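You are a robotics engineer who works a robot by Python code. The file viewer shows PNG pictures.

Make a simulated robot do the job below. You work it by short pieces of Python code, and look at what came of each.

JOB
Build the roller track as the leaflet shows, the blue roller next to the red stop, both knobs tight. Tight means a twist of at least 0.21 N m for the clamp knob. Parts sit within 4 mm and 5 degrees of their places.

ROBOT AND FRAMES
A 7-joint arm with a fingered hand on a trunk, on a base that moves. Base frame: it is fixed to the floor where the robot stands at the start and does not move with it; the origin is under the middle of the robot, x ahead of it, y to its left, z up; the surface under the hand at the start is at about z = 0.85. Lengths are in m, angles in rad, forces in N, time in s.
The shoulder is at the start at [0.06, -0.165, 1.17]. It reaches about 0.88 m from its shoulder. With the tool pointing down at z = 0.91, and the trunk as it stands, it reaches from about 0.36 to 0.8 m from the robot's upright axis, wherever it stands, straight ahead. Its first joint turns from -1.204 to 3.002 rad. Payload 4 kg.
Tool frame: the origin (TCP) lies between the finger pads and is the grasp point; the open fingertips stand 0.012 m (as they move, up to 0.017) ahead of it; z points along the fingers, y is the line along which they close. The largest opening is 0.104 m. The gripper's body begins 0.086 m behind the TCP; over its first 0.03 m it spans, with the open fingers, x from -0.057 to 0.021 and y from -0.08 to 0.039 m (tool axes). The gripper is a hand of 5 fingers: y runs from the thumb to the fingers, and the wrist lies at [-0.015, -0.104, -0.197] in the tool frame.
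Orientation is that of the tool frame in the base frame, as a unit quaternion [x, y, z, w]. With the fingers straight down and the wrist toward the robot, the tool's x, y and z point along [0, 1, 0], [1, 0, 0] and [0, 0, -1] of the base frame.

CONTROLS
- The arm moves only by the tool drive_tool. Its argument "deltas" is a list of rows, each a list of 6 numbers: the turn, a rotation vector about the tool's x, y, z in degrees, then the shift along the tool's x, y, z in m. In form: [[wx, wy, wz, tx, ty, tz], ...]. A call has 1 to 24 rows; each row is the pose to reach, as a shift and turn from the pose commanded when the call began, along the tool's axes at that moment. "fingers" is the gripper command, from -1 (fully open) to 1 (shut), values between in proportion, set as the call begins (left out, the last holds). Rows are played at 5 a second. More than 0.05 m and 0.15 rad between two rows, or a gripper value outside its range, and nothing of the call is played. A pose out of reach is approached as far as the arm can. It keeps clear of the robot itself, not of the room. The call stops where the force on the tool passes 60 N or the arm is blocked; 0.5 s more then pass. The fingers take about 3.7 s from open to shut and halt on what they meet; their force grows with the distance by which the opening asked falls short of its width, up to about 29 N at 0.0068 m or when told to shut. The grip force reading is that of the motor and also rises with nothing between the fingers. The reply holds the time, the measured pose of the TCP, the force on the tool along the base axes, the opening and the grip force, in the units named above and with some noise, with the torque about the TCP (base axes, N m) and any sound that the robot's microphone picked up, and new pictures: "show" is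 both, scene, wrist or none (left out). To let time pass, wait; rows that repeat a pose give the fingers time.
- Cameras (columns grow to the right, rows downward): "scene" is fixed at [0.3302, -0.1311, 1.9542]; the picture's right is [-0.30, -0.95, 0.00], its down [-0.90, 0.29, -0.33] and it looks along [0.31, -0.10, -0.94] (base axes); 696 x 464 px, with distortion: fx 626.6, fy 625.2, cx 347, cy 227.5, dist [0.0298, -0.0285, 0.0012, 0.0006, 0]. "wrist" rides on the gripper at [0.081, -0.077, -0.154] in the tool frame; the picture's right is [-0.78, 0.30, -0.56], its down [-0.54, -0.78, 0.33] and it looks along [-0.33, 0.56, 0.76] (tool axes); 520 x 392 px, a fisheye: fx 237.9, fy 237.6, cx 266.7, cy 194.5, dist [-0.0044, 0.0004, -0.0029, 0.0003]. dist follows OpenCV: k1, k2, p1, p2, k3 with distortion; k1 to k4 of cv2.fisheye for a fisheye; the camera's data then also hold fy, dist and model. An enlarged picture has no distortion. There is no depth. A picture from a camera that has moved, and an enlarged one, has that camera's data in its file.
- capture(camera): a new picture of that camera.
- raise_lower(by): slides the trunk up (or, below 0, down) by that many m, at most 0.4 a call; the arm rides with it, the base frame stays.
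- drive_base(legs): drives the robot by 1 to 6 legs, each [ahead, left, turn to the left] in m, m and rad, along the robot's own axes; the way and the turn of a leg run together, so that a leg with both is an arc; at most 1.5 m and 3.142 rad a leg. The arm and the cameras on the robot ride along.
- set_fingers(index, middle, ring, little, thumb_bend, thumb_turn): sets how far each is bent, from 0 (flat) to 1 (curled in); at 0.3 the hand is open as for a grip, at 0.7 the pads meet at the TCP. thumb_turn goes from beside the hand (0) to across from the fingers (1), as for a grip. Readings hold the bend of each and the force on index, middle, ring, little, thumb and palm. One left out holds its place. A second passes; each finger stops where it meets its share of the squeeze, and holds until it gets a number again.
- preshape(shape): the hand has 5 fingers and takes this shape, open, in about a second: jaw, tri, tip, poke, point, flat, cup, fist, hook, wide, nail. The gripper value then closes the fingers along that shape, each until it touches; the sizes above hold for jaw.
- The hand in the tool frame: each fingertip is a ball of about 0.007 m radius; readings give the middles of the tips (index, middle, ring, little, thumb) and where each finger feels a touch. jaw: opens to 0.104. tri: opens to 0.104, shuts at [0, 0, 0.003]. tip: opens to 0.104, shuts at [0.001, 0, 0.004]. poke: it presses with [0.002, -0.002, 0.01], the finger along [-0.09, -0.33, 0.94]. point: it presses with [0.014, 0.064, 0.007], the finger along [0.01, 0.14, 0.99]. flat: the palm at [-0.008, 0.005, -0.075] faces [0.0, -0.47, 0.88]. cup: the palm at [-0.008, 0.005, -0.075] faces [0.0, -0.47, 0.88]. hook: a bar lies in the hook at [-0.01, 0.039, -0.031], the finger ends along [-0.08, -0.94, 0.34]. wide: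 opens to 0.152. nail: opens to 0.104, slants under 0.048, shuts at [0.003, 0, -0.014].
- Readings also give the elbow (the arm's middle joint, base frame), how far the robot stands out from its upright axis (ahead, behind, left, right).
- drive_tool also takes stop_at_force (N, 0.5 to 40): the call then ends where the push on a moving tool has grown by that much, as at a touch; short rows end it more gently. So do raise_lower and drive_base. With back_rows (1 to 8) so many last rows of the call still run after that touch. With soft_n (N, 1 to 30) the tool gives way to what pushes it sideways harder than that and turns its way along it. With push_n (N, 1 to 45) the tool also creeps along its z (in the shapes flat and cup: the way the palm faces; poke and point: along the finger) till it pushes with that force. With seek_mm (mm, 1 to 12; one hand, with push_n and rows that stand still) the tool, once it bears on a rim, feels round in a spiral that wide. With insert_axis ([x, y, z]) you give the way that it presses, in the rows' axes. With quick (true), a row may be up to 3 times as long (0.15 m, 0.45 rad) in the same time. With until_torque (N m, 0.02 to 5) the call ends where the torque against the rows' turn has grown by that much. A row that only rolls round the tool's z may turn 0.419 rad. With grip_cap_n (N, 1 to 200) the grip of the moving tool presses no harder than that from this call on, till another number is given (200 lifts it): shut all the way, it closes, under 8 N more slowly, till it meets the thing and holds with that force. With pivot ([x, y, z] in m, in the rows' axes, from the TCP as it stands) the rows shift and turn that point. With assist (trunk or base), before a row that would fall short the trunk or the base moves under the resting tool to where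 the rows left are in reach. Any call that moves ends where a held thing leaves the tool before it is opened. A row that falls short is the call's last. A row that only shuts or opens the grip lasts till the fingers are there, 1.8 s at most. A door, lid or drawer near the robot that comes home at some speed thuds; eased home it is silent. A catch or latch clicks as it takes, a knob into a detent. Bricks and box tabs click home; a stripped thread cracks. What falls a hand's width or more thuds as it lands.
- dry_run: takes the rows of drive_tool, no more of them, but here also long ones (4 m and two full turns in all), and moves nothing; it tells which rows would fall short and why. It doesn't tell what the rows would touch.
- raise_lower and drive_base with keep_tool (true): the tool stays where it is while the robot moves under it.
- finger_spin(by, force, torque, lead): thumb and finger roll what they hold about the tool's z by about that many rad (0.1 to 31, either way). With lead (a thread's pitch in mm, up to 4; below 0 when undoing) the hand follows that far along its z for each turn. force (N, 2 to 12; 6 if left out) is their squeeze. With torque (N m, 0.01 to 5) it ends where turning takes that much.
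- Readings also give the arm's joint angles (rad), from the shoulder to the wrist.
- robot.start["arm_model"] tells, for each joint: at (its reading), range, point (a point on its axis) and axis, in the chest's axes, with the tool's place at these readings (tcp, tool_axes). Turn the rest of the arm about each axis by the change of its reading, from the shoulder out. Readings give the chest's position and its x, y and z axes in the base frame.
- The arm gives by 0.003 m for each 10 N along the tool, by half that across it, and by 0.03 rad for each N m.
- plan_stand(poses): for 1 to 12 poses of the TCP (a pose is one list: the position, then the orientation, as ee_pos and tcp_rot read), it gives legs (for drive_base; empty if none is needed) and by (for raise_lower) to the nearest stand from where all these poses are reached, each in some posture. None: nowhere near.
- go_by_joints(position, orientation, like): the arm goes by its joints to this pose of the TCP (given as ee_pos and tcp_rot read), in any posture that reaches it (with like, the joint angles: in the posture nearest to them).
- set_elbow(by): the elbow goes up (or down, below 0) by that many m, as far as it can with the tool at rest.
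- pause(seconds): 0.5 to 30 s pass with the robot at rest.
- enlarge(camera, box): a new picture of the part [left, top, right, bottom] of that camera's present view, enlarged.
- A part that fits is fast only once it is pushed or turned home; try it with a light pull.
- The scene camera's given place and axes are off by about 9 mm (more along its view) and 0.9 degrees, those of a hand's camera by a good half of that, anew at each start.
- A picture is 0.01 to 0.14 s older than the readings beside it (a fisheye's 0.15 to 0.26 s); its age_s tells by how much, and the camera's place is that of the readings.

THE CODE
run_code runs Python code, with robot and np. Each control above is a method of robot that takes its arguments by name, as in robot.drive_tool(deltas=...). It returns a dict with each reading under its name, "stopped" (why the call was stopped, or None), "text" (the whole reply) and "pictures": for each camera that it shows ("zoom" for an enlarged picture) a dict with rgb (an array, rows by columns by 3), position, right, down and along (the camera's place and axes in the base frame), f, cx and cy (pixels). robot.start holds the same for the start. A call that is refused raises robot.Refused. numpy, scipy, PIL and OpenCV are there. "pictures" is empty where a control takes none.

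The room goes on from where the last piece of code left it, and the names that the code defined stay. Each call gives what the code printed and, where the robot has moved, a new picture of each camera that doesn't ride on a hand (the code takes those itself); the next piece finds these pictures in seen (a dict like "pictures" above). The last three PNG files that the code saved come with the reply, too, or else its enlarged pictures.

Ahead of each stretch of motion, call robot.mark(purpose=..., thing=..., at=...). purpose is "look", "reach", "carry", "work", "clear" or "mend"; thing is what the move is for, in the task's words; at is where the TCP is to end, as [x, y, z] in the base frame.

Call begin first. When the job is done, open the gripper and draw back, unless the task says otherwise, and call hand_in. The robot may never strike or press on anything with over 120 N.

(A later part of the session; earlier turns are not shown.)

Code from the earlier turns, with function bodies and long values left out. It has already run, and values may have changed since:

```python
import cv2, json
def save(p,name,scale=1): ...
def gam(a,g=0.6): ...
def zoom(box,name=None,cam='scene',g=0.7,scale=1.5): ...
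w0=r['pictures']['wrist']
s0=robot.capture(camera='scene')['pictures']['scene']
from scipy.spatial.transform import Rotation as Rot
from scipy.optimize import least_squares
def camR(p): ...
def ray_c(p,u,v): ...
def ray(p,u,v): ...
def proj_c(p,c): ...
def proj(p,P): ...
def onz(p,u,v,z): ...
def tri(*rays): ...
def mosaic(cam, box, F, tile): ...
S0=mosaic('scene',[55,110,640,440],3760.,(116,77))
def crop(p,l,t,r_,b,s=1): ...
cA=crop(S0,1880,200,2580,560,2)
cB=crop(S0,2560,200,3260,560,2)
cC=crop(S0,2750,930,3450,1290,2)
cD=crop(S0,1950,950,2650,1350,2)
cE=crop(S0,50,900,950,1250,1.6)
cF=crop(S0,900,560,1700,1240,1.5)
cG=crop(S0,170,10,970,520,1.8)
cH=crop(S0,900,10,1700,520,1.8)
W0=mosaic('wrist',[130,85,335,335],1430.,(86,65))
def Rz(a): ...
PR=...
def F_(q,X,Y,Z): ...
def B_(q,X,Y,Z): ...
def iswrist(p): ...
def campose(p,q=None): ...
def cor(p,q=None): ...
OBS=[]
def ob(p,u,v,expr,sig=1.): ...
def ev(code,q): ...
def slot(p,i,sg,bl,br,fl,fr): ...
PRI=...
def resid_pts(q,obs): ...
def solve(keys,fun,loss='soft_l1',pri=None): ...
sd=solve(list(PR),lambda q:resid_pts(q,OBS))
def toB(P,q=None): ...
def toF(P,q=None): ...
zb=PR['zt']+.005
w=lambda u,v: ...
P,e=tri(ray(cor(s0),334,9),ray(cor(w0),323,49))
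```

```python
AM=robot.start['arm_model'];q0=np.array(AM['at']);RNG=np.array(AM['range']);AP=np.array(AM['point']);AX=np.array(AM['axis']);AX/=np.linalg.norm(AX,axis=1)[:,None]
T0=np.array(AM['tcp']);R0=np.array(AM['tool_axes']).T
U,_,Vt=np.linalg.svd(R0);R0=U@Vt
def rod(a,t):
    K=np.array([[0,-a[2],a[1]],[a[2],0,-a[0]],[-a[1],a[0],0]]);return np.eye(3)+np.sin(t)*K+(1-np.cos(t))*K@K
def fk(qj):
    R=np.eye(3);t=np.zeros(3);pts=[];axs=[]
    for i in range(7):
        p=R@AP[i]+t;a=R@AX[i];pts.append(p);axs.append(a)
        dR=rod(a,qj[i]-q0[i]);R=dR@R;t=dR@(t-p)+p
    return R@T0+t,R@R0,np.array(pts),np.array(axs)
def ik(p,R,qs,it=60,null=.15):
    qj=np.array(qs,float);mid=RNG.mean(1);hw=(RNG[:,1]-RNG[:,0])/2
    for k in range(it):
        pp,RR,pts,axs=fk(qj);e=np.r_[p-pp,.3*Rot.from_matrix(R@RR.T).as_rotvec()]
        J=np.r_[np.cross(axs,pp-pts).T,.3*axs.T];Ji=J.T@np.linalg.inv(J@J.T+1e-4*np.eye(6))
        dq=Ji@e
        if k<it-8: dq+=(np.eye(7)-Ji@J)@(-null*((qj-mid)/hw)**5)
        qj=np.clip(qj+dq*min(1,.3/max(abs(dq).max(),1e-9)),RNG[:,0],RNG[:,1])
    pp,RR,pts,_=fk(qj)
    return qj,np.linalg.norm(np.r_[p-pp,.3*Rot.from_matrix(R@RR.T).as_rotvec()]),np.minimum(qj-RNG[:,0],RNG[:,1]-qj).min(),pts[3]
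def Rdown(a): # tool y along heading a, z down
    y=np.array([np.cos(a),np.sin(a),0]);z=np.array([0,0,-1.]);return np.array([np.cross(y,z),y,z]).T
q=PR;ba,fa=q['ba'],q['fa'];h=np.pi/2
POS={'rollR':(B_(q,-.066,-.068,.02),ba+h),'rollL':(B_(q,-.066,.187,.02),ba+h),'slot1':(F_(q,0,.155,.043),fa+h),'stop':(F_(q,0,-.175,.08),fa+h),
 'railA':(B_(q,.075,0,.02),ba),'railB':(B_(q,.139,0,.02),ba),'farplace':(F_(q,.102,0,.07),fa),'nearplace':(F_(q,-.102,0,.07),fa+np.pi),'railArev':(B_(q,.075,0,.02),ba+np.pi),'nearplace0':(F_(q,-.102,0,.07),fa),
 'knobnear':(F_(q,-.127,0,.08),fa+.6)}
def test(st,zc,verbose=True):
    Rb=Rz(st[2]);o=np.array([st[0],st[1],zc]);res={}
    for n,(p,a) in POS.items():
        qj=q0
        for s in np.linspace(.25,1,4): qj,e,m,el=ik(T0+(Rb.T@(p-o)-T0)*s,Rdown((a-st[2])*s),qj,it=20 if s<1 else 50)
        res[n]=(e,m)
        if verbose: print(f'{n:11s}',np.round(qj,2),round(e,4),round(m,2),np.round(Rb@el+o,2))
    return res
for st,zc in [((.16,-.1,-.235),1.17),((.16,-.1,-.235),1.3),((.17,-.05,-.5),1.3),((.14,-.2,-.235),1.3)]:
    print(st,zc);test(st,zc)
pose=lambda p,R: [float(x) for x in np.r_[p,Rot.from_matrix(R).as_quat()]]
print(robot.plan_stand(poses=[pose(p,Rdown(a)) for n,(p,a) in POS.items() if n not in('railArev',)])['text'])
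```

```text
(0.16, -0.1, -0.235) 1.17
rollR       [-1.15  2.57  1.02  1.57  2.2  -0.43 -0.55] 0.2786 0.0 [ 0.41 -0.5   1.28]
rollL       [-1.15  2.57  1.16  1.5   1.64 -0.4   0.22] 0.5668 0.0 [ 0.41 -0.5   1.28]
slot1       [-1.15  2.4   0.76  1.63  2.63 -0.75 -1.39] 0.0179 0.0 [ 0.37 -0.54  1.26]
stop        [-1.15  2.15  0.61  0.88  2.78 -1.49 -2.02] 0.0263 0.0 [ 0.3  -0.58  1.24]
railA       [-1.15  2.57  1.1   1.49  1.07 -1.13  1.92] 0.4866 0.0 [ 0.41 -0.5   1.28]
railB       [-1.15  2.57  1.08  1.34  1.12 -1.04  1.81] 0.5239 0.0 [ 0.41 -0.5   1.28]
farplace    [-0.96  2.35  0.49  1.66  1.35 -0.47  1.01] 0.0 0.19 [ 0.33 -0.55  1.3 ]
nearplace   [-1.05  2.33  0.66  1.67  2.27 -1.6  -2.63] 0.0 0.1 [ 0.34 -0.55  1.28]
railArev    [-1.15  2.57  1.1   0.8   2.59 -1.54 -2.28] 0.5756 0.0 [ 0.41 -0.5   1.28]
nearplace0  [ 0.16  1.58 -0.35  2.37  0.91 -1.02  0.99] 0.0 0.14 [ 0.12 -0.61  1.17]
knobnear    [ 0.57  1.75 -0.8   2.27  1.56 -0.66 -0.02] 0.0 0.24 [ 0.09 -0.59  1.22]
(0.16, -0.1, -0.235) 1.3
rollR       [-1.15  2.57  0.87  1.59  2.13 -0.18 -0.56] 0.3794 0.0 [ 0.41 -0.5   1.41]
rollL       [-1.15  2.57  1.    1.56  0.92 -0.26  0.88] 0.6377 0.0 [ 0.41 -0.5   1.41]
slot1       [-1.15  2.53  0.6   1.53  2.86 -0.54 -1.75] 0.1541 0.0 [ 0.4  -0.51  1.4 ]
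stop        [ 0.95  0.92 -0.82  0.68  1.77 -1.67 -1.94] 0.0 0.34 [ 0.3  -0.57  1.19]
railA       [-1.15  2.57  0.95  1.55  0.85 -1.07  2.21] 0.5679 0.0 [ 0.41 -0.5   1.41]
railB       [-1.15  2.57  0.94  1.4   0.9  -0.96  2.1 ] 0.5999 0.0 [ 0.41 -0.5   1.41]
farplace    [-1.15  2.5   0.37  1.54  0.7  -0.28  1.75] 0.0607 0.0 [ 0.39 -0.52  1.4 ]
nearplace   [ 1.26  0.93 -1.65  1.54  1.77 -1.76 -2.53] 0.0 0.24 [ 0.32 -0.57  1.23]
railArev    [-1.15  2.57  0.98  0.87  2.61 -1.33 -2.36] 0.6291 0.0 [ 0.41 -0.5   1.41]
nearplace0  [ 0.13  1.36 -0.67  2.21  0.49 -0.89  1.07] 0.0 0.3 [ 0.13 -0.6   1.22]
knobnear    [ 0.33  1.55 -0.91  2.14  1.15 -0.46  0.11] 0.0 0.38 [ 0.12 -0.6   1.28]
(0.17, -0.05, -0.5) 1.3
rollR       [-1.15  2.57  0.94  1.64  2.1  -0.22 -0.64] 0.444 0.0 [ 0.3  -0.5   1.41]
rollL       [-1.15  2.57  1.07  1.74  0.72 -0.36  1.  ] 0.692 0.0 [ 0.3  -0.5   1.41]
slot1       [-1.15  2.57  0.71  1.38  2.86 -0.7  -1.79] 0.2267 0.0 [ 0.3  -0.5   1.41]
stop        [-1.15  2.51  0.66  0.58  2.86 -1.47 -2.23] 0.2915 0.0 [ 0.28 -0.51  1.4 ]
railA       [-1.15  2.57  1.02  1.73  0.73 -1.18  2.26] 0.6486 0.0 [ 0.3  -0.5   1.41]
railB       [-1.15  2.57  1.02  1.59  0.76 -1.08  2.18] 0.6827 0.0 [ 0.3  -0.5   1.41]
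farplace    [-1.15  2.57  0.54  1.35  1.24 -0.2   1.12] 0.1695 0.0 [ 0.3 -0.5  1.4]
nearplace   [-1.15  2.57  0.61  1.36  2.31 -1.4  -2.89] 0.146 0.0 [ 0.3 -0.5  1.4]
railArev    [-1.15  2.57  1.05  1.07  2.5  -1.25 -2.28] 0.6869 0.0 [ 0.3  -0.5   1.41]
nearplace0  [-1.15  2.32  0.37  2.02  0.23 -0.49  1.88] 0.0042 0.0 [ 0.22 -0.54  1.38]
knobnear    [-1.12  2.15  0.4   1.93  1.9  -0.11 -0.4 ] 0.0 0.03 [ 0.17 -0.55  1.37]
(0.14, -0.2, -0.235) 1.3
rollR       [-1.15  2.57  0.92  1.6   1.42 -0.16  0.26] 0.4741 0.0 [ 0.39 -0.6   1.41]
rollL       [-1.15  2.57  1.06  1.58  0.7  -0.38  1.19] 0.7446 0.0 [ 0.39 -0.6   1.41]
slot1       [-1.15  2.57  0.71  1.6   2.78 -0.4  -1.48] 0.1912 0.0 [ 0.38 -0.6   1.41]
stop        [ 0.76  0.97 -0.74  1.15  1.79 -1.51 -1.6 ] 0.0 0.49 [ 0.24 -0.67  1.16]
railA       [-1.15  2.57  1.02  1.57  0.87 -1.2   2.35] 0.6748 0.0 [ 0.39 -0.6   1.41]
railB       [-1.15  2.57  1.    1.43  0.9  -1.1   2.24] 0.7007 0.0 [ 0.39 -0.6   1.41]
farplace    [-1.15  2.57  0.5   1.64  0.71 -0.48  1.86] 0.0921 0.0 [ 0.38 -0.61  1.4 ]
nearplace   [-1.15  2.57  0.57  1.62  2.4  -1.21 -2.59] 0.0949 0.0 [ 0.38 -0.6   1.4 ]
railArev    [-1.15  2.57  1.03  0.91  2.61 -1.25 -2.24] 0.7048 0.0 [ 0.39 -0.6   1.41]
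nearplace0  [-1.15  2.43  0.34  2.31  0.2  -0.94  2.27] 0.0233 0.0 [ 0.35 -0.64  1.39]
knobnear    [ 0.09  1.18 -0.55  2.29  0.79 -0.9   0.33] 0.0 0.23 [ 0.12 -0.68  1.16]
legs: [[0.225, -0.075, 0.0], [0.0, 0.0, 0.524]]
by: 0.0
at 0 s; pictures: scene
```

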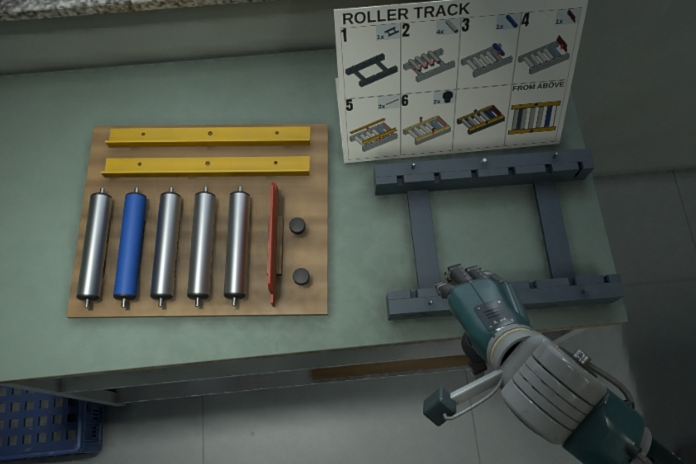

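```python
def test(st,zc,verbose=True):
    Rb=Rz(st[2]);o=np.array([st[0],st[1],zc]);res={}
    for n,(p,a) in POS.items():
        best=None
        for seed in ([1.0,.9,-.8,1.2,1.5,-1,-1],[1.2,.8,-1.5,1.5,1.7,-1.7,-2.4],[.8,.6,-.8,1.5,.5,-.5,1]):
            r=ik(Rb.T@(p-o),Rdown(a-st[2]),seed,it=60)
            if best is None or r[2]-100*r[1]>best[2]-100*best[1]: best=r
        qj,e,m,el=best;res[n]=(e,m)
        if verbose: print(f'{n:11s}',np.round(qj,2),round(e,4),round(m,2),np.round(Rb@el+o,2))
    return res
for st,zc in [((.19,-.08,0),1.17),((.19,-.08,0),1.27),((.2,-.1,-.235),1.22),((.18,-.15,0),1.22)]:
    print(st,zc);test(st,zc)
for uv in [(38,266),(60,275),(85,295),(98,315),(95,335),(80,365)]: print(onz(cor(w0),*uv,.2),onz(cor(w0),*uv,.1))
```

```text
(0.19, -0.08, 0) 1.17
rollR       [ 1.21  0.58 -1.35  1.67  1.44 -0.98 -0.27] 0.0 0.85 [ 0.53 -0.41  1.07]
rollL       [ 1.31 -0.24 -1.35  0.67  1.47 -0.95 -0.47] 0.0 0.16 [ 0.56 -0.14  1.09]
slot1       [ 0.99  1.33 -1.12  1.84  1.96 -1.1  -1.01] 0.0 0.67 [ 0.33 -0.57  1.13]
stop        [ 1.06  1.51 -1.14  0.98  2.21 -1.69 -1.86] 0.0 0.32 [ 0.29 -0.58  1.16]
railA       [ 1.19  0.07 -1.19  1.11  0.47 -1.47  1.23] 0.0 0.48 [ 0.57 -0.25  1.05]
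railB       [ 1.26 -0.03 -1.15  0.74  0.49 -1.27  1.07] 0.0 0.37 [ 0.57 -0.21  1.07]
farplace    [ 1.39  1.51 -1.52  1.84  1.12 -0.92  0.72] 0.0 0.68 [ 0.29 -0.58  1.17]
nearplace   [ 1.62  1.46 -1.77  1.86 -1.21  1.94  0.69] 0.0 0.06 [ 0.31 -0.58  1.17]
railArev    [ 1.45 -0.11 -1.39  0.33  1.8  -1.9  -2.33] 0.0942 0.11 [ 0.58 -0.19  1.13]
nearplace0  [ 0.75  2.14 -1.25  2.46  0.82 -0.58  1.16] 0.0 0.06 [ 0.14 -0.54  1.3 ]
knobnear    [ 1.07  2.19 -1.45  2.32  1.85 -0.55 -0.4 ] 0.0 0.19 [ 0.09 -0.53  1.26]
(0.19, -0.08, 0) 1.27
rollR       [ 1.06  0.54 -1.41  1.53  1.37 -0.83 -0.39] 0.0 0.94 [ 0.51 -0.4   1.13]
rollL       [ 1.17 -0.4  -1.3   0.31  1.5  -0.83 -0.77] 0.0 0.0 [ 0.53 -0.09  1.16]
slot1       [ 0.76  1.24 -1.1   1.73  1.89 -0.95 -1.15] 0.0 0.79 [ 0.34 -0.56  1.19]
stop        [ 0.67  1.4  -0.93  0.88  2.23 -1.55 -2.01] 0.0 0.46 [ 0.3  -0.57  1.22]
railA       [ 1.01  0.   -1.13  0.94  0.28 -1.29  1.22] 0.0 0.41 [ 0.54 -0.22  1.1 ]
railB       [ 1.15 -0.15 -1.1   0.44  0.37 -1.02  1.06] 0.0 0.25 [ 0.56 -0.17  1.14]
farplace    [ 0.54  1.4  -0.85  1.75  0.91 -0.78  0.79] 0.0 0.77 [ 0.3  -0.57  1.22]
nearplace   [ 1.34  1.38 -1.75  1.77 -1.32  1.71  0.6 ] 0.0 0.3 [ 0.33 -0.57  1.25]
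railArev    [ 1.31 -0.1  -1.43  0.33  1.76 -1.77 -2.39] 0.1105 0.23 [ 0.57 -0.19  1.19]
nearplace0  [ 0.55  1.9  -1.39  2.34  0.19 -0.58  1.65] 0.0 0.17 [ 0.2  -0.57  1.35]
knobnear    [ 0.41  2.02 -1.32  2.23  0.73  0.    0.65] 0.0 0.29 [ 0.2  -0.56  1.39]
(0.2, -0.1, -0.235) 1.22
rollR       [ 1.16  0.23 -1.44  1.45  1.4  -0.94 -0.38] 0.0 0.63 [ 0.51 -0.4   1.09]
rollL       [ 1.22 -0.4  -1.45  0.5   1.51 -0.9  -0.58] 0.1342 0.0 [ 0.53 -0.19  1.12]
slot1       [ 1.01  0.95 -1.19  1.74  1.77 -1.13 -0.97] 0.0 0.77 [ 0.34 -0.57  1.11]
stop        [ 1.08  1.2  -1.1   1.01  2.05 -1.64 -1.8 ] 0.0 0.37 [ 0.27 -0.6   1.16]
railA       [ 1.18 -0.32 -1.35  0.74  0.47 -1.25  1.21] 0.0 0.08 [ 0.54 -0.22  1.1 ]
railB       [ 1.26 -0.4  -1.15  0.19  0.43 -0.98  0.98] 0.1049 0.0 [ 0.54 -0.19  1.14]
farplace    [ 1.12  1.14 -1.29  1.77  0.94 -0.97  0.76] 0.0 0.74 [ 0.29 -0.6   1.16]
nearplace   [ 1.61  1.07 -1.92  1.79 -1.2   1.76  0.69] 0.0 0.24 [ 0.33 -0.59  1.22]
railArev    [ 1.4  -0.4  -1.46  0.03  1.76 -1.84 -2.47] 0.1502 0.0 [ 0.55 -0.19  1.17]
nearplace0  [ 0.88  1.67 -1.31  2.42  0.66 -0.86  1.13] 0.0 0.09 [ 0.13 -0.6   1.23]
knobnear    [ 0.65  1.82 -1.11  2.32  1.42 -0.47 -0.02] 0.0 0.19 [ 0.11 -0.59  1.28]
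(0.18, -0.15, 0) 1.22
rollR       [ 1.15  0.38 -1.4   1.48  1.33 -0.91 -0.24] 0.0 0.78 [ 0.54 -0.42  1.09]
rollL       [ 1.25 -0.4  -1.35  0.33  1.5  -0.86 -0.61] 0.0714 0.0 [ 0.53 -0.16  1.13]
slot1       [ 0.94  1.17 -1.18  1.86  1.77 -0.98 -0.85] 0.0 0.65 [ 0.36 -0.62  1.14]
stop        [ 0.4   1.56 -0.66  1.28  2.3  -1.4  -1.77] 0.0 0.57 [ 0.26 -0.65  1.21]
railA       [ 1.17 -0.19 -1.22  0.72  0.4  -1.29  1.25] 0.0 0.21 [ 0.55 -0.23  1.1 ]
railB       [ 1.32 -0.4  -1.05  0.03  0.38 -0.94  1.01] 0.0317 0.0 [ 0.54 -0.16  1.15]
farplace    [ 0.67  1.33 -0.84  1.91  0.85 -1.04  0.9 ] 0.0 0.6 [ 0.31 -0.64  1.16]
nearplace   [ 1.51  1.31 -1.8   1.92 -1.2   1.74  0.84] 0.0 0.26 [ 0.35 -0.63  1.21]
railArev    [ 1.38 -0.18 -1.41  0.33  1.8  -1.79 -2.28] 0.1279 0.21 [ 0.56 -0.23  1.16]
nearplace0  [ 0.49  1.88 -1.13  2.51  0.41 -0.85  1.57] 0.0221 0.0 [ 0.21 -0.64  1.3 ]
knobnear    [ 0.78  2.02 -1.39  2.46  1.03 -0.35  0.43] 0.0 0.05 [ 0.15 -0.63  1.32]
[0.1737 0.1524 0.2   ] [0.1581 0.1862 0.1   ]
[0.2047 0.0399 0.2   ] [0.1918 0.0635 0.1   ]
[ 0.194 -0.1    0.2  ] [ 0.1802 -0.0889  0.1   ]
[ 0.1454 -0.1871  0.2   ] [ 0.1272 -0.1839  0.1   ]
[ 0.0534 -0.208   0.2   ] [ 0.0269 -0.2067  0.1   ]
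[-0.1224 -0.1916  0.2   ] [-0.1647 -0.1888  0.1   ]
at 0 s; pictures: none, as the robot has not moved
```

```python
LAST=robot.start
def show(r,keys=('time','ee_pos','tcp_rot','force','moment','finger_gap','gripper_force','finger forces','joint angles','elbow')):
    global LAST
    LAST=r
    print('stopped:',r['stopped'],'|',' | '.join(f'{k}: {r.get(k)}' for k in keys))
    std=('time','ee_pos','tcp_rot','force','moment','finger_gap','gripper_force','shape','bend','finger forces','fingertips','joint angles','elbow','trunk travel','robot x','stands out','chest position','chest axes')
    ex=[l for l in r['text'].split('\n') if not l.startswith(tuple(s+':' for s in std)) and not l.startswith(('trunk travel','robot x'))]
    if ex: print('  +',ex)
    return r
L3=lambda p:[round(float(x),4) for x in p]
robot.mark(purpose='reach',thing='grey roller',at=L3(B_(PR,-.066,-.068,.024)))
r=robot.drive_base(legs=[[0.187,-0.07,0.1]]);print(r['text']);LAST=r
print({k:v for k,v in r['pictures']['scene'].items() if k!='rgb'})
```

```text
time: 2.1
ee_pos: [0.6413, -0.3212, 1.1577]
tcp_rot: [0.671, 0.742, -0.001, -0.002]
force: [-1.2, 0.5, -0.8]
moment: [0.0, 0.01, -0.01]
finger_gap: 0.1038
gripper_force: 0.0
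shape: jaw
bend: [0.3, 0.3, 0.3, 0.3, 0.3, 0.97]
finger forces: [0.1, 0.0, 0.0, 0.0, 0.0, 0.0]
fingertips: [[0.0062, 0.0577, 0.0037], [-0.0114, 0.0587, 0.0042], [-0.0276, 0.0593, 0.0006], [-0.0425, 0.0566, -0.0191], [-0.0007, -0.0592, 0.0023]]
joint angles: [0.223, 1.941, 0.209, 2.138, 1.74, -1.197, 0.649]
elbow: [0.2858, -0.535, 1.2993]
trunk travel left (down, up): [-0.665, 0.245]
robot x, y, heading: [0.1896, -0.0616, 0.101]
stands out: [0.501, 0.24, 0.24, 0.564]
chest position: [0.1887, -0.0643, 1.1701]
chest axes: [[0.995, 0.1001, -0.0014], [-0.1001, 0.995, 0.0037], [0.0018, -0.0035, 1.0]]
{'position': array([ 0.3302, -0.1311,  1.9542]), 'right': array([-0.304 , -0.9527,  0.    ]), 'down': array([-0.8998,  0.2871, -0.3285]), 'along': array([ 0.313 , -0.0999, -0.9445]), 'f': 626.6, 'cx': 347.0, 'cy': 227.5, 'fy': 625.2, 'dist': array([ 0.0298, -0.0285,  0.0012,  0.0006,  0.    ]), 'model': 'radial', 'age_s': 0.041}
at 2 s; pictures: scene
```

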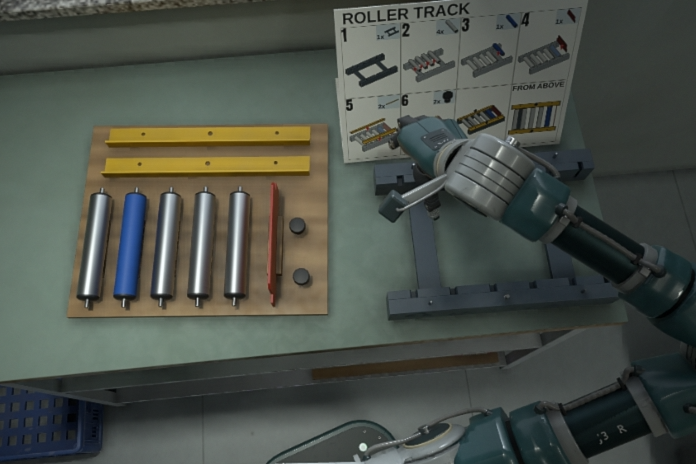

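```python
w1=robot.capture(camera='wrist')['pictures']['wrist']; save(gam(w1,.7),'a.png',2)
W1=mosaic('wrist',[50,90,330,390],1000.,(110,83)); print(W1['rgb'].shape)
save(gam(W1,.7),'b.png',1200/max(W1['rgb'].shape))
R1=LAST
```

```text
(3035, 2508, 3)
at 2 s; pictures: a.png, b.png
```

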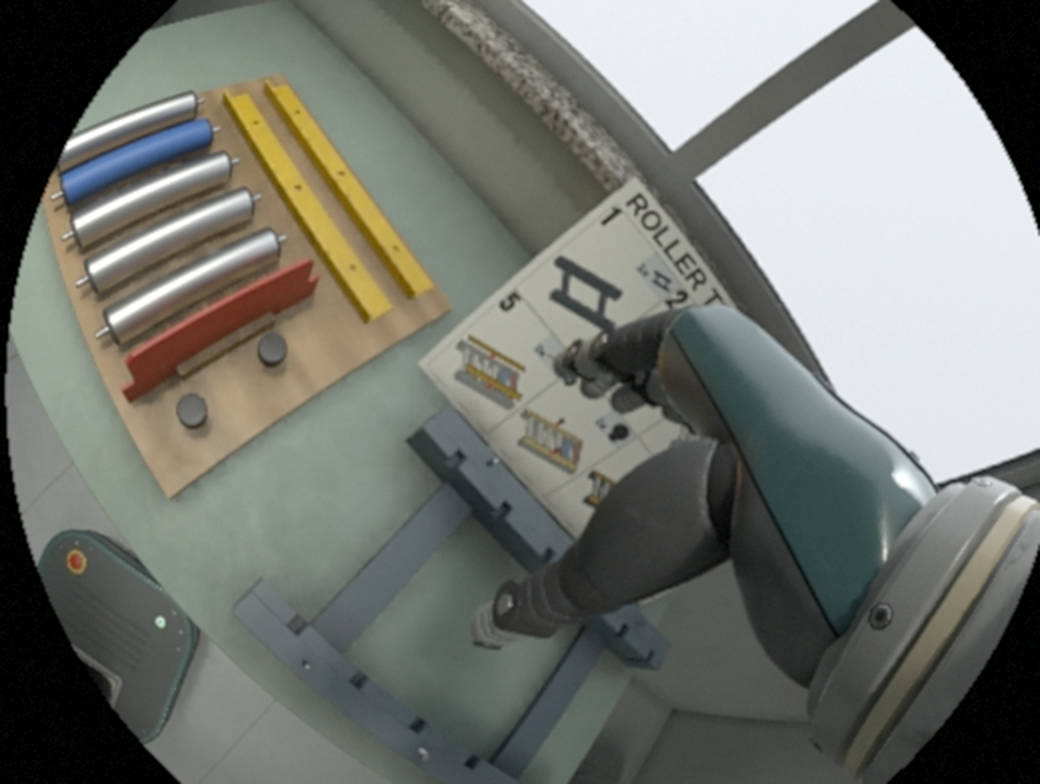

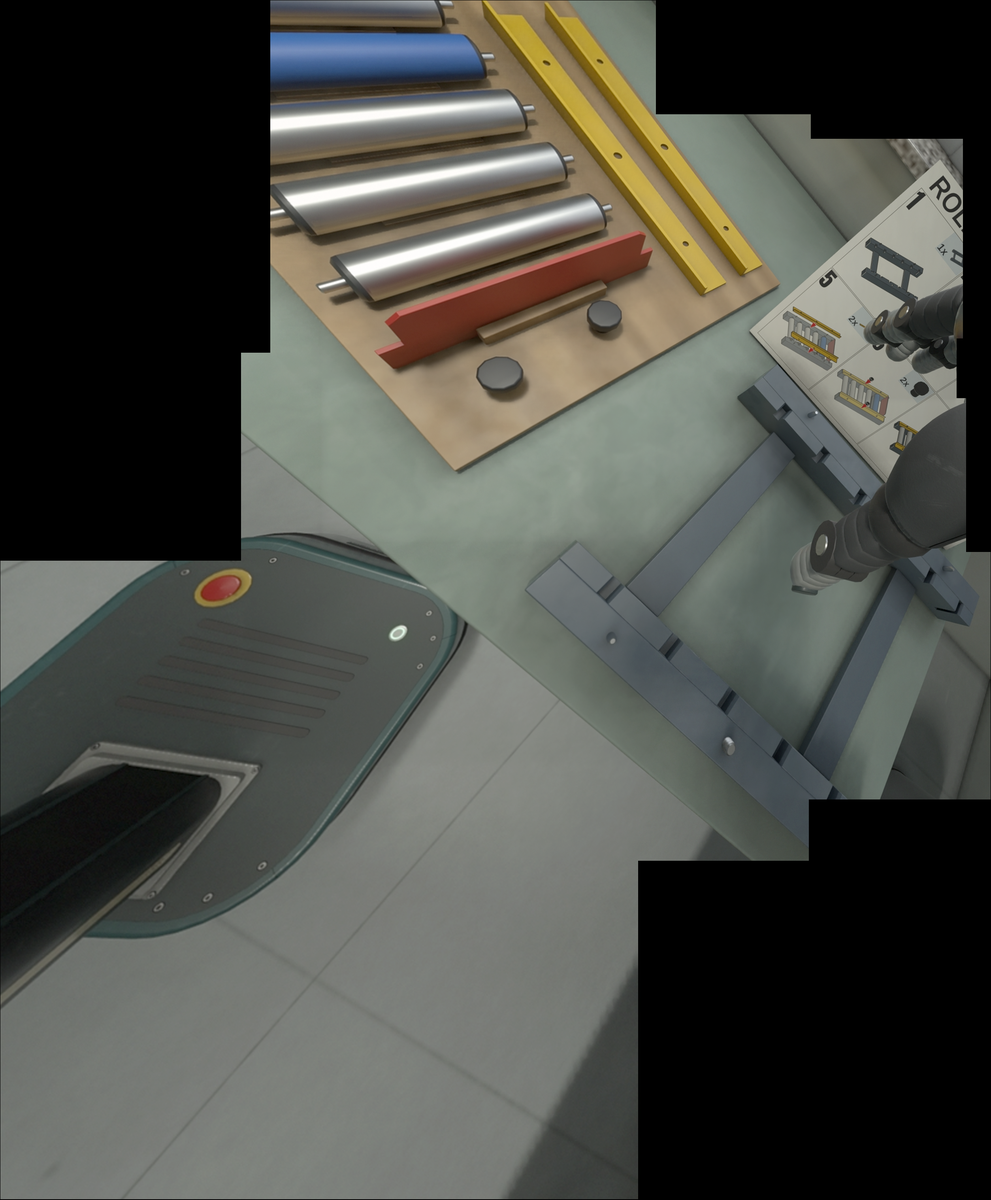

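```python
def ln(a,b,n):
    a=np.array(a,float);b=np.array(b,float);t=(np.arange(n)+.5)/n;t=.5+(t-.5)*.92
    return a+t[:,None]*(b-a),np.tile((b-a)/np.linalg.norm(b-a),(n,1))
def ci(c,ax,r,n):
    e=np.eye(3);u=e[(ax+1)%3];v=e[(ax+2)%3];t=np.arange(n)*2*np.pi/n
    return np.array(c,float)+r*(np.outer(np.cos(t),u)+np.outer(np.sin(t),v)),-np.outer(np.sin(t),u)+np.outer(np.cos(t),v)
def sil(a,b,r,o,n):
    a=np.array(a,float);b=np.array(b,float);ax=(b-a)/np.linalg.norm(b-a);d=o-a;d=d-ax*(d@ax);D=max(np.linalg.norm(d),r*1.01);d=d/D;e=np.cross(ax,d);c=r/D;s=np.sqrt(1-c*c)
    return [ln(a+r*(c*d+sg*s*e),b+r*(c*d+sg*s*e),n) for sg in(1,-1)]
def m_frame(q,o):
    L,wi,wm,wo,H=[q[k] for k in('L','wi','wm','wo','H')];E=[]
    cuts=[(q['s1']-i*q['pit'],q['sw']) for i in range(5)]+[(q['ss'],q['ssw'])]
    ys=[L]+[y+s*w for y,w in cuts for s in(1,-1)]+[-L]
    for s in(1,-1):
        E+=[ln((s*wo,L,H),(s*wo,-L,H),24)]
        for i in range(7): E+=[ln((s*wi,ys[2*i],H),(s*wi,ys[2*i+1],H),4)]
        for y in ys[1:-1]: E+=[ln((s*wi,y,H),(s*wm,y,H),1)]
        for y in(L,-L):
            E+=[ln((s*wi,y,H),(s*wo,y,H),5),ln((s*wi,y,0),(s*wi,y,H),4),ln((s*wo,y,0),(s*wo,y,H),4)]
        for y in(q['a'],-q['a']): E+=[ci((s*q['wp'],y,H+q['hp']),2,q['rp'],8)]
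        E+=[ci((s*q['wp'],0,H+q['hs']),2,q['rs'],10)]
    return E
def p_frame(q): return [('b',(q['wi'],-q['L'],0),(q['wo'],q['L'],q['H'])),('b',(-q['wo'],-q['L'],0),(-q['wi'],q['L'],q['H']))]
def m_board(q,o):
    w,l=q['bw'],q['bl'];c=[(w,l,0),(w,-l,0),(-w,-l,0),(-w,l,0)];return [ln(c[i],c[(i+1)%4],14) for i in range(4)]
def m_rail(q,o): # origin: bottom, middle of the flange's outer face; +X toward the holes
    l,w,t,hh,ft=[q[k] for k in('rl','rw','rt','rh','rft')]
    E=[ln((w,-l,t),(w,l,t),20),ln((0,-l,hh),(0,l,hh),20),ln((0,-l,0),(0,l,0),20),ln((ft,-l,hh),(ft,l,hh),10)]
    for y in(l,-l): E+=[ln((ft+.002,y,t),(w,y,t),4),ln((0,y,0),(0,y,hh),3),ln((0,y,hh),(ft,y,hh),1)]
    for y in(q['a'],-q['a']): E+=[ci((q['rhx'],y,t),2,q['rhr'],10)]
    return E+[ci((q['rhx'],0,t),2,q['rhR'],10)]
def p_rail(q): return [('b',(0,-q['rl'],0),(q['rw'],q['rl'],q['rt'])),('b',(0,-q['rl'],0),(q['rft'],q['rl'],q['rh']))]
def m_stop(q,o): # origin: bottom middle; X along the plate
    a,b,c,h1,h2,t=[q[k] for k in('ta','tb','tc','th1','th2','tt')];E=[]
    for y in(t,-t):
        E+=[ln((-b+c,y,h2),(b-c,y,h2),14),ln((-a+.003,y,0),(-.06,y,0),3),ln((a-.003,y,0),(.06,y,0),3)]
        for s in(1,-1): E+=[ln((s*b,y,h1),(s*b,y,h2-c),4),ln((s*b,y,h1),(s*a,y,h1),2),ln((s*a,y,.004),(s*a,y,h1),4),ln((s*b,y,h2-c),(s*(b-c),y,h2),1)]
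    for s in(1,-1): E+=[ln((s*a,-t,h1),(s*a,t,h1),1),ln((s*(b-c),-t,h2),(s*(b-c),t,h2),1)]
    return E
def p_stop(q): return [('b',(-q['ta'],-q['tt'],0),(q['ta'],q['tt'],q['th1'])),('b',(-q['tb'],-q['tt'],0),(q['tb'],q['tt'],q['th2']-q['tc'])),('b',(-q['tb']+q['tc'],-q['tt'],0),(q['tb']-q['tc'],q['tt'],q['th2']))]
def m_roll(q,o):
    R,r,b,a,c=[q[k] for k in('oR','or','ob','oa','oc')];E=sil((-c,0,0),(c,0,0),R,o,12)
    for s in(1,-1): E+=sil((s*(b+.002),0,0),(s*(a-.002),0,0),r,o,4)+[ci((s*c,0,0),0,R,28),ci((s*b,0,0),0,R,28),ci((s*a,0,0),0,r-.0008,8)]
    return E
def p_roll(q): return [('c',0,-q['ob'],q['ob'],q['oR']),('c',0,-q['oa'],q['oa'],q['or']-.0005)]
def m_knob(q,o): # origin: bottom middle
    return [ci((0,0,q['kh']-.001),2,q['kR'],24)]+sil((0,0,q['kh1']+.002),(0,0,q['kh']-.002),q['kR'],o,3)+sil((0,0,.002),(0,0,q['kh1']-.002),q['kr'],o,3)+[ci((0,0,0),2,q['kr'],16),ci((0,0,q['kh1']+.001),2,q['kR'],24)]
def p_knob(q): return [('c',2,0,q['kh'],q['kr']),('c',2,q['kh1']+.001,q['kh']-.001,q['kR'])]
MOD={'F':(m_frame,p_frame),'B':(m_board,lambda q:[]),'ra':(m_rail,p_rail),'st':(m_stop,p_stop),'ro':(m_roll,p_roll),'kn':(m_knob,p_knob)}
def opose(n,q=None):
    q=q or PR
    if n=='F': return Rz(q['fa']),np.array([q['fx'],q['fy'],q['zt']])
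    if n=='B': return Rz(q['ba']),np.array([q['bx'],q['by'],q['zt']+q['bt']])
    if n+'_z' not in q: # lies on the board
        return Rz(q[n+'_a']),np.array([q[n+'_x'],q[n+'_y'],q['zt']+q['bt']+(q['oz'] if n.startswith('ro') else 0)])
    return Rz(q[n+'_a'])@Rot.from_rotvec([q[n+'_r'],q[n+'_p'],0]).as_matrix(),np.array([q[n+'_x'],q[n+'_y'],q[n+'_z']])
def mod(n): return MOD[n if n in MOD else ('F' if n[0]=='F' else n[:2])]
def samples(n,q,o):
    R,t=opose(n,q);E=mod(n)[0](q,R.T@(o-t));return np.concatenate([e[0] for e in E])@R.T+t,np.concatenate([e[1] for e in E])@R.T
def hidden(P,o,objs,q,eps=.0003):
    hid=np.zeros(len(P),bool)
    for n in objs:
        R,t=opose(n,q);Pl=(P-t)@R;ol=R.T@(o-t);D=Pl-ol;D[abs(D)<1e-9]=1e-9
        for pr in mod(n)[1](q):
            if pr[0]=='b':
                t1=(np.array(pr[1])+eps-ol)/D;t2=(np.array(pr[2])-eps-ol)/D;lo=np.minimum(t1,t2).max(1);hi=np.maximum(t1,t2).min(1)
            else:
                _,ax,a,b,r=pr;i=[k for k in range(3) if k!=ax];A=(D[:,i]**2).sum(1);Bq=D[:,i]@ol[i];C=ol[i]@ol[i]-(r-eps)**2;ds=Bq**2-A*C;sq=np.sqrt(np.maximum(ds,0))
                t1=(a+eps-ol[ax])/D[:,ax];t2=(b-eps-ol[ax])/D[:,ax];lo=np.maximum((-Bq-sq)/A,np.minimum(t1,t2));hi=np.minimum((-Bq+sq)/A,np.maximum(t1,t2))
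            hid|=(lo<hi)&(lo<1)&(hi>0)
    return hid
Rt0=Rot.from_quat(robot.start['tcp_rot']).as_matrix()
RTC=Rot.from_matrix([Rt0.T@camR(w0),Rot.from_quat(R1['tcp_rot']).as_matrix().T@camR(w1)]).mean().as_matrix();PTC=Rt0.T@(w0['position']-robot.start['ee_pos']);print(RTC,PTC)
def toolpose(p): R=camR(p)@RTC.T;U,_,Vt=np.linalg.svd(R);R=U@Vt;return R,p['position']-R@PTC
def handmask(P,o,rd):
    R=Rot.from_quat(rd['tcp_rot']).as_matrix();t=np.array(rd['ee_pos']);tips=np.array(rd['fingertips'])
    caps=[(tips[i],tips[i]*[1,0,0]+[0,.035,-.06],.016) for i in range(4)]+[(tips[4],[-.005,-.04,-.06],.015),([-.005,-.04,-.055],[-.01,-.03,-.1],.024),([-.015,.015,-.08],[-.015,-.104,-.197],.042),([-.015,-.07,-.16],[-.015,-.104,-.197],.065)]
    caps=[(R@np.array(a)+t,R@np.array(b)+t,r) for a,b,r in caps]
    if o[2]>1.7: caps+=[(R@[-.015,-.104,-.197]+t,np.array(rd['elbow']),.06),(R@[.085,-.08,-.16]+t,R@[0,-.05,-.14]+t,.028)]
    D=P-o;D/=np.linalg.norm(D,axis=1)[:,None];hid=np.zeros(len(P),bool)
    for a,b,r in caps:
        for s in np.linspace(0,1,14):
            c=a+s*(b-a)-o;hid|=(np.linalg.norm(np.cross(D,c),axis=1)<r)&(D@c>0)
    return hid
def measure(p,objs,rng_mm,occ=None,thr=2.0,q=None):
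    q=q or PR;c=cor(p,q);o=c['position'];out={}
    if 'fl' not in p: p['fl']=cv2.GaussianBlur((255*(p['rgb']/255.)**.6).astype(np.float32),(0,0),.8)
    im=p['fl'];Hh,Ww=im.shape[:2]
    for n in objs:
        P,T=samples(n,q,o);cc=(P-o)@camR(c);ok=cc[:,2]>.02
        uv=proj(c,P);tv=proj(c,P+T*1e-4)-uv;tl=np.linalg.norm(tv,axis=1);tv/=np.maximum(tl,1e-9)[:,None];nv=np.stack([-tv[:,1],tv[:,0]],1)
        N3=np.cross(T,P-o);sn=np.linalg.norm(N3,axis=1);N3/=sn[:,None];ok&=sn/np.linalg.norm(P-o,axis=1)>.15
        ppm=abs(((proj(c,P+N3*1e-3)-uv)*nv).sum(1))
        ok&=(uv[:,0]>12)&(uv[:,0]<Ww-12)&(uv[:,1]>12)&(uv[:,1]<Hh-12)&~hidden(P,o,occ or objs,q)
        if 'rd' in p: ok&=~handmask(P,o,p['rd'])
        idx=[];pts=[]
        for i in np.where(ok)[0]:
            Rg=max(2.5,rng_mm*ppm[i]);s=np.arange(-np.ceil(Rg)-1,np.ceil(Rg)+1.01,.5);ts=np.array([-3,-1.5,0,1.5,3])
            g=uv[i]+s[:,None,None]*nv[i]+ts[None,:,None]*tv[i]
            pf=cv2.remap(im,g[...,0].astype(np.float32),g[...,1].astype(np.float32),cv2.INTER_LINEAR)
            if pf.sum(2).min()<30: continue
            pf=pf.mean(1);gr=np.linalg.norm(pf[2:]-pf[:-2],axis=1);sc=gr*np.exp(-.5*(s[1:-1]/Rg/.7)**2)
            pk=np.where((gr[1:-1]>=gr[:-2])&(gr[1:-1]>gr[2:])&(gr[1:-1]>thr))[0]+1
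            if not len(pk): continue
            k=pk[np.argmax(sc[pk])];d=.5*(gr[k-1]-gr[k+1])/(gr[k-1]-2*gr[k]+gr[k+1])
            idx.append(i);pts.append(uv[i]+(s[1:-1][k]+.5*d)*nv[i])
        if idx: out[n]=(np.array(idx),np.array(pts),nv[idx],np.hypot(.6,.15*ppm[idx]))
    return out
def resid_e(q,ms):
    out=[]
    for p,m in ms:
        c=cor(p,q)
        for n,(idx,pts,nv,sig) in m.items():
            P,_=samples(n,q,c['position']);out.append(((proj(c,P[idx])-pts)*nv).sum(1)/sig)
    return np.concatenate(out)
def overlay(p,objs,name,m=None,size=1300,box=None,g=.7):
    if box is None: box=(0,0,p['rgb'].shape[1],p['rgb'].shape[0])
    s=size/max(box[2]-box[0],box[3]-box[1]);pc=crop(p,*box,s);c=cor(pc);im=gam(pc,g).copy()
    for n in objs:
        P,_=samples(n,PR,c['position']);P=P[~hidden(P,c['position'],objs,PR)&((P-c['position'])@c['along']>.02)]
        for u,v in proj(c,P):
            if abs(u)<1e4 and abs(v)<1e4: cv2.circle(im,(int(u*16),int(v*16)),22,(255,0,255),-1,cv2.LINE_AA,4)
    if m:
        for n,(idx,pts,nv,sig) in m.items():
            for u,v in (pts-box[:2])*s: cv2.circle(im,(int(u*16),int(v*16)),16,(0,255,0),-1,cv2.LINE_AA,4)
    save(im,name)
W0['rd']=robot.start;S0['rd']=robot.start;W1['rd']=R1
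# seed with hand-picked points in the second view
s=1200/3035
for u,v,e in [(457.5,470,'B(-bw,-bl,0)'),(779,286,'B(bw,-bl,0)'),(576,541,'F(-wi,L,H)'),(527,590,'F(-wo,L,H)'),(613,641,'F(-wp,a,H+hp)'),(731,748,'F(-wp,0,H+hs)'),(816,412.5,'F(wp,a,H+hp)'),(685.5,243.5,'P("h1")'),(725.5,228,'P("h2")'),(738,398,'F(wi,L,0)')]:
    ob(W1,(u+.5)/s-.5,(v+.5)/s-.5,e,2)
sd=solve(list(PR),lambda q:resid_pts(q,OBS))
print(', '.join(f'{k}={PR[k]:.4f}±{sd[k]:.4f}' for k in PR))
e=np.linalg.norm(resid_pts(PR,OBS),axis=1);print(np.sqrt((e**2).mean()),e[-10:])
```

```text
[[-0.7755 -0.5366 -0.3328]
 [ 0.2975 -0.7754  0.5571]
 [-0.5569  0.333   0.7609]] [ 0.0819 -0.079  -0.1532]
zt=0.8496±0.0045, fx=0.6032±0.0036, fy=-0.4882±0.0032, fa=-0.2367±0.0023, L=0.2015±0.0005, wi=0.1011±0.0002, wm=0.1154±0.0003, wo=0.1408±0.0003, H=0.0535±0.0003, a=0.1312±0.0003, wp=0.1283±0.0003, hp=0.0165±0.0002, hs=0.0121±0.0004, s1=0.1564±0.0004, pit=0.0686±0.0002, sw=0.0065±0.0000, sb=0.0044±0.0001, sd=0.0138±0.0002, ss=-0.1768±0.0004, ssw=0.0048±0.0001, ssb=0.0026±0.0001, ssd=0.0371±0.0003, bx=0.8114±0.0031, by=0.0035±0.0026, ba=-0.3071±0.0023, bw=0.1923±0.0006, bl=0.2329±0.0007, bt=0.0021±0.0015, sc0=0.0052±0.0007, sc1=-0.0036±0.0010, sc2=0.0089±0.0022, sc3=-0.0013±0.0027, sc4=0.0004±0.0028, sc5=-0.0071±0.0047, wc0=-0.0049±0.0019, wc1=0.0014±0.0020, wc2=0.0024±0.0020, wc3=0.0004±0.0026, wc4=-0.0005±0.0026, wc5=0.0043±0.0047, k1x=0.7250±0.0033, k1y=-0.1563±0.0027, k1z=0.8861±0.0048, k2x=0.6299±0.0032, k2y=-0.1352±0.0027, k2z=0.8871±0.0047, h1x=0.8685±0.0035, h1y=-0.1537±0.0028, h1z=0.8636±0.0049, h2x=0.9300±0.0036, h2y=-0.1738±0.0028, h2z=0.8636±0.0049, r1x=0.8628±0.0035, r1y=-0.2203±0.0029, r1z=0.8601±0.0049, r2x=0.9233±0.0036, r2y=-0.2403±0.0029, r2z=0.8623±0.0050
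0.9857776273856432 [0.5395 2.4924 2.0016 1.7168 0.5139 0.8395 0.1333 0.1648 0.3925 2.0455]
at 2 s; pictures: none, as the robot has not moved
```

```python
k=1.012
PR.update(rp=.0016,rs=.0032,bt=.005,rl=.1985,rw=.041,rt=.003,rh=.022,rft=.003,rhx=.027,rhr=.0035,rhR=.0045,ta=.113,tb=.098,tc=.008,th1=.037,th2=.083,tt=.002,oR=.02,ob=.0975,oa=.113,oc=.0945,oz=.02,kh=.027,kh1=.014,kR=.014,kr=.008);PR['or']=.004
def setb(n,X,Y,a=0):
    p=B_(PR,X,Y,0);PR.update({n+'_x':p[0],n+'_y':p[1],n+'_a':PR['ba']+a})
for i in range(5): setb(f'ro{i}',-.0665*k,(-.0683+.0639*i)*k)
setb('st',-.0665*k,-.1365*k)
for n,p,uv in[('ra0',cG,(1340,558)),('ra1',cG,(1367,235))]:
    P=toB(onz(cor(p),*uv,PR['zt']+PR['bt']+.003));setb(n,P[0]-PR['rhx'],P[1])
for n,uv in[('kn0',(827,193)),('kn1',(862,655))]:
    P=toB(onz(cor(cF),*uv,PR['zt']+PR['bt']+PR['kh']));setb(n,P[0],P[1])
ALL=['F','B','ro0','ro1','ro2','ro3','ro4','st','ra0','ra1','kn0','kn1']
overlay(S0,ALL,'a.png',box=(50,50,1700,1280),size=1500);overlay(W0,ALL,'b.png',box=(60,0,1060,800),size=1500);overlay(W1,ALL,'c.png',box=(680,0,2000,1220),size=1400)
```

```text
at 2 s; pictures: a.png, b.png, c.png
```

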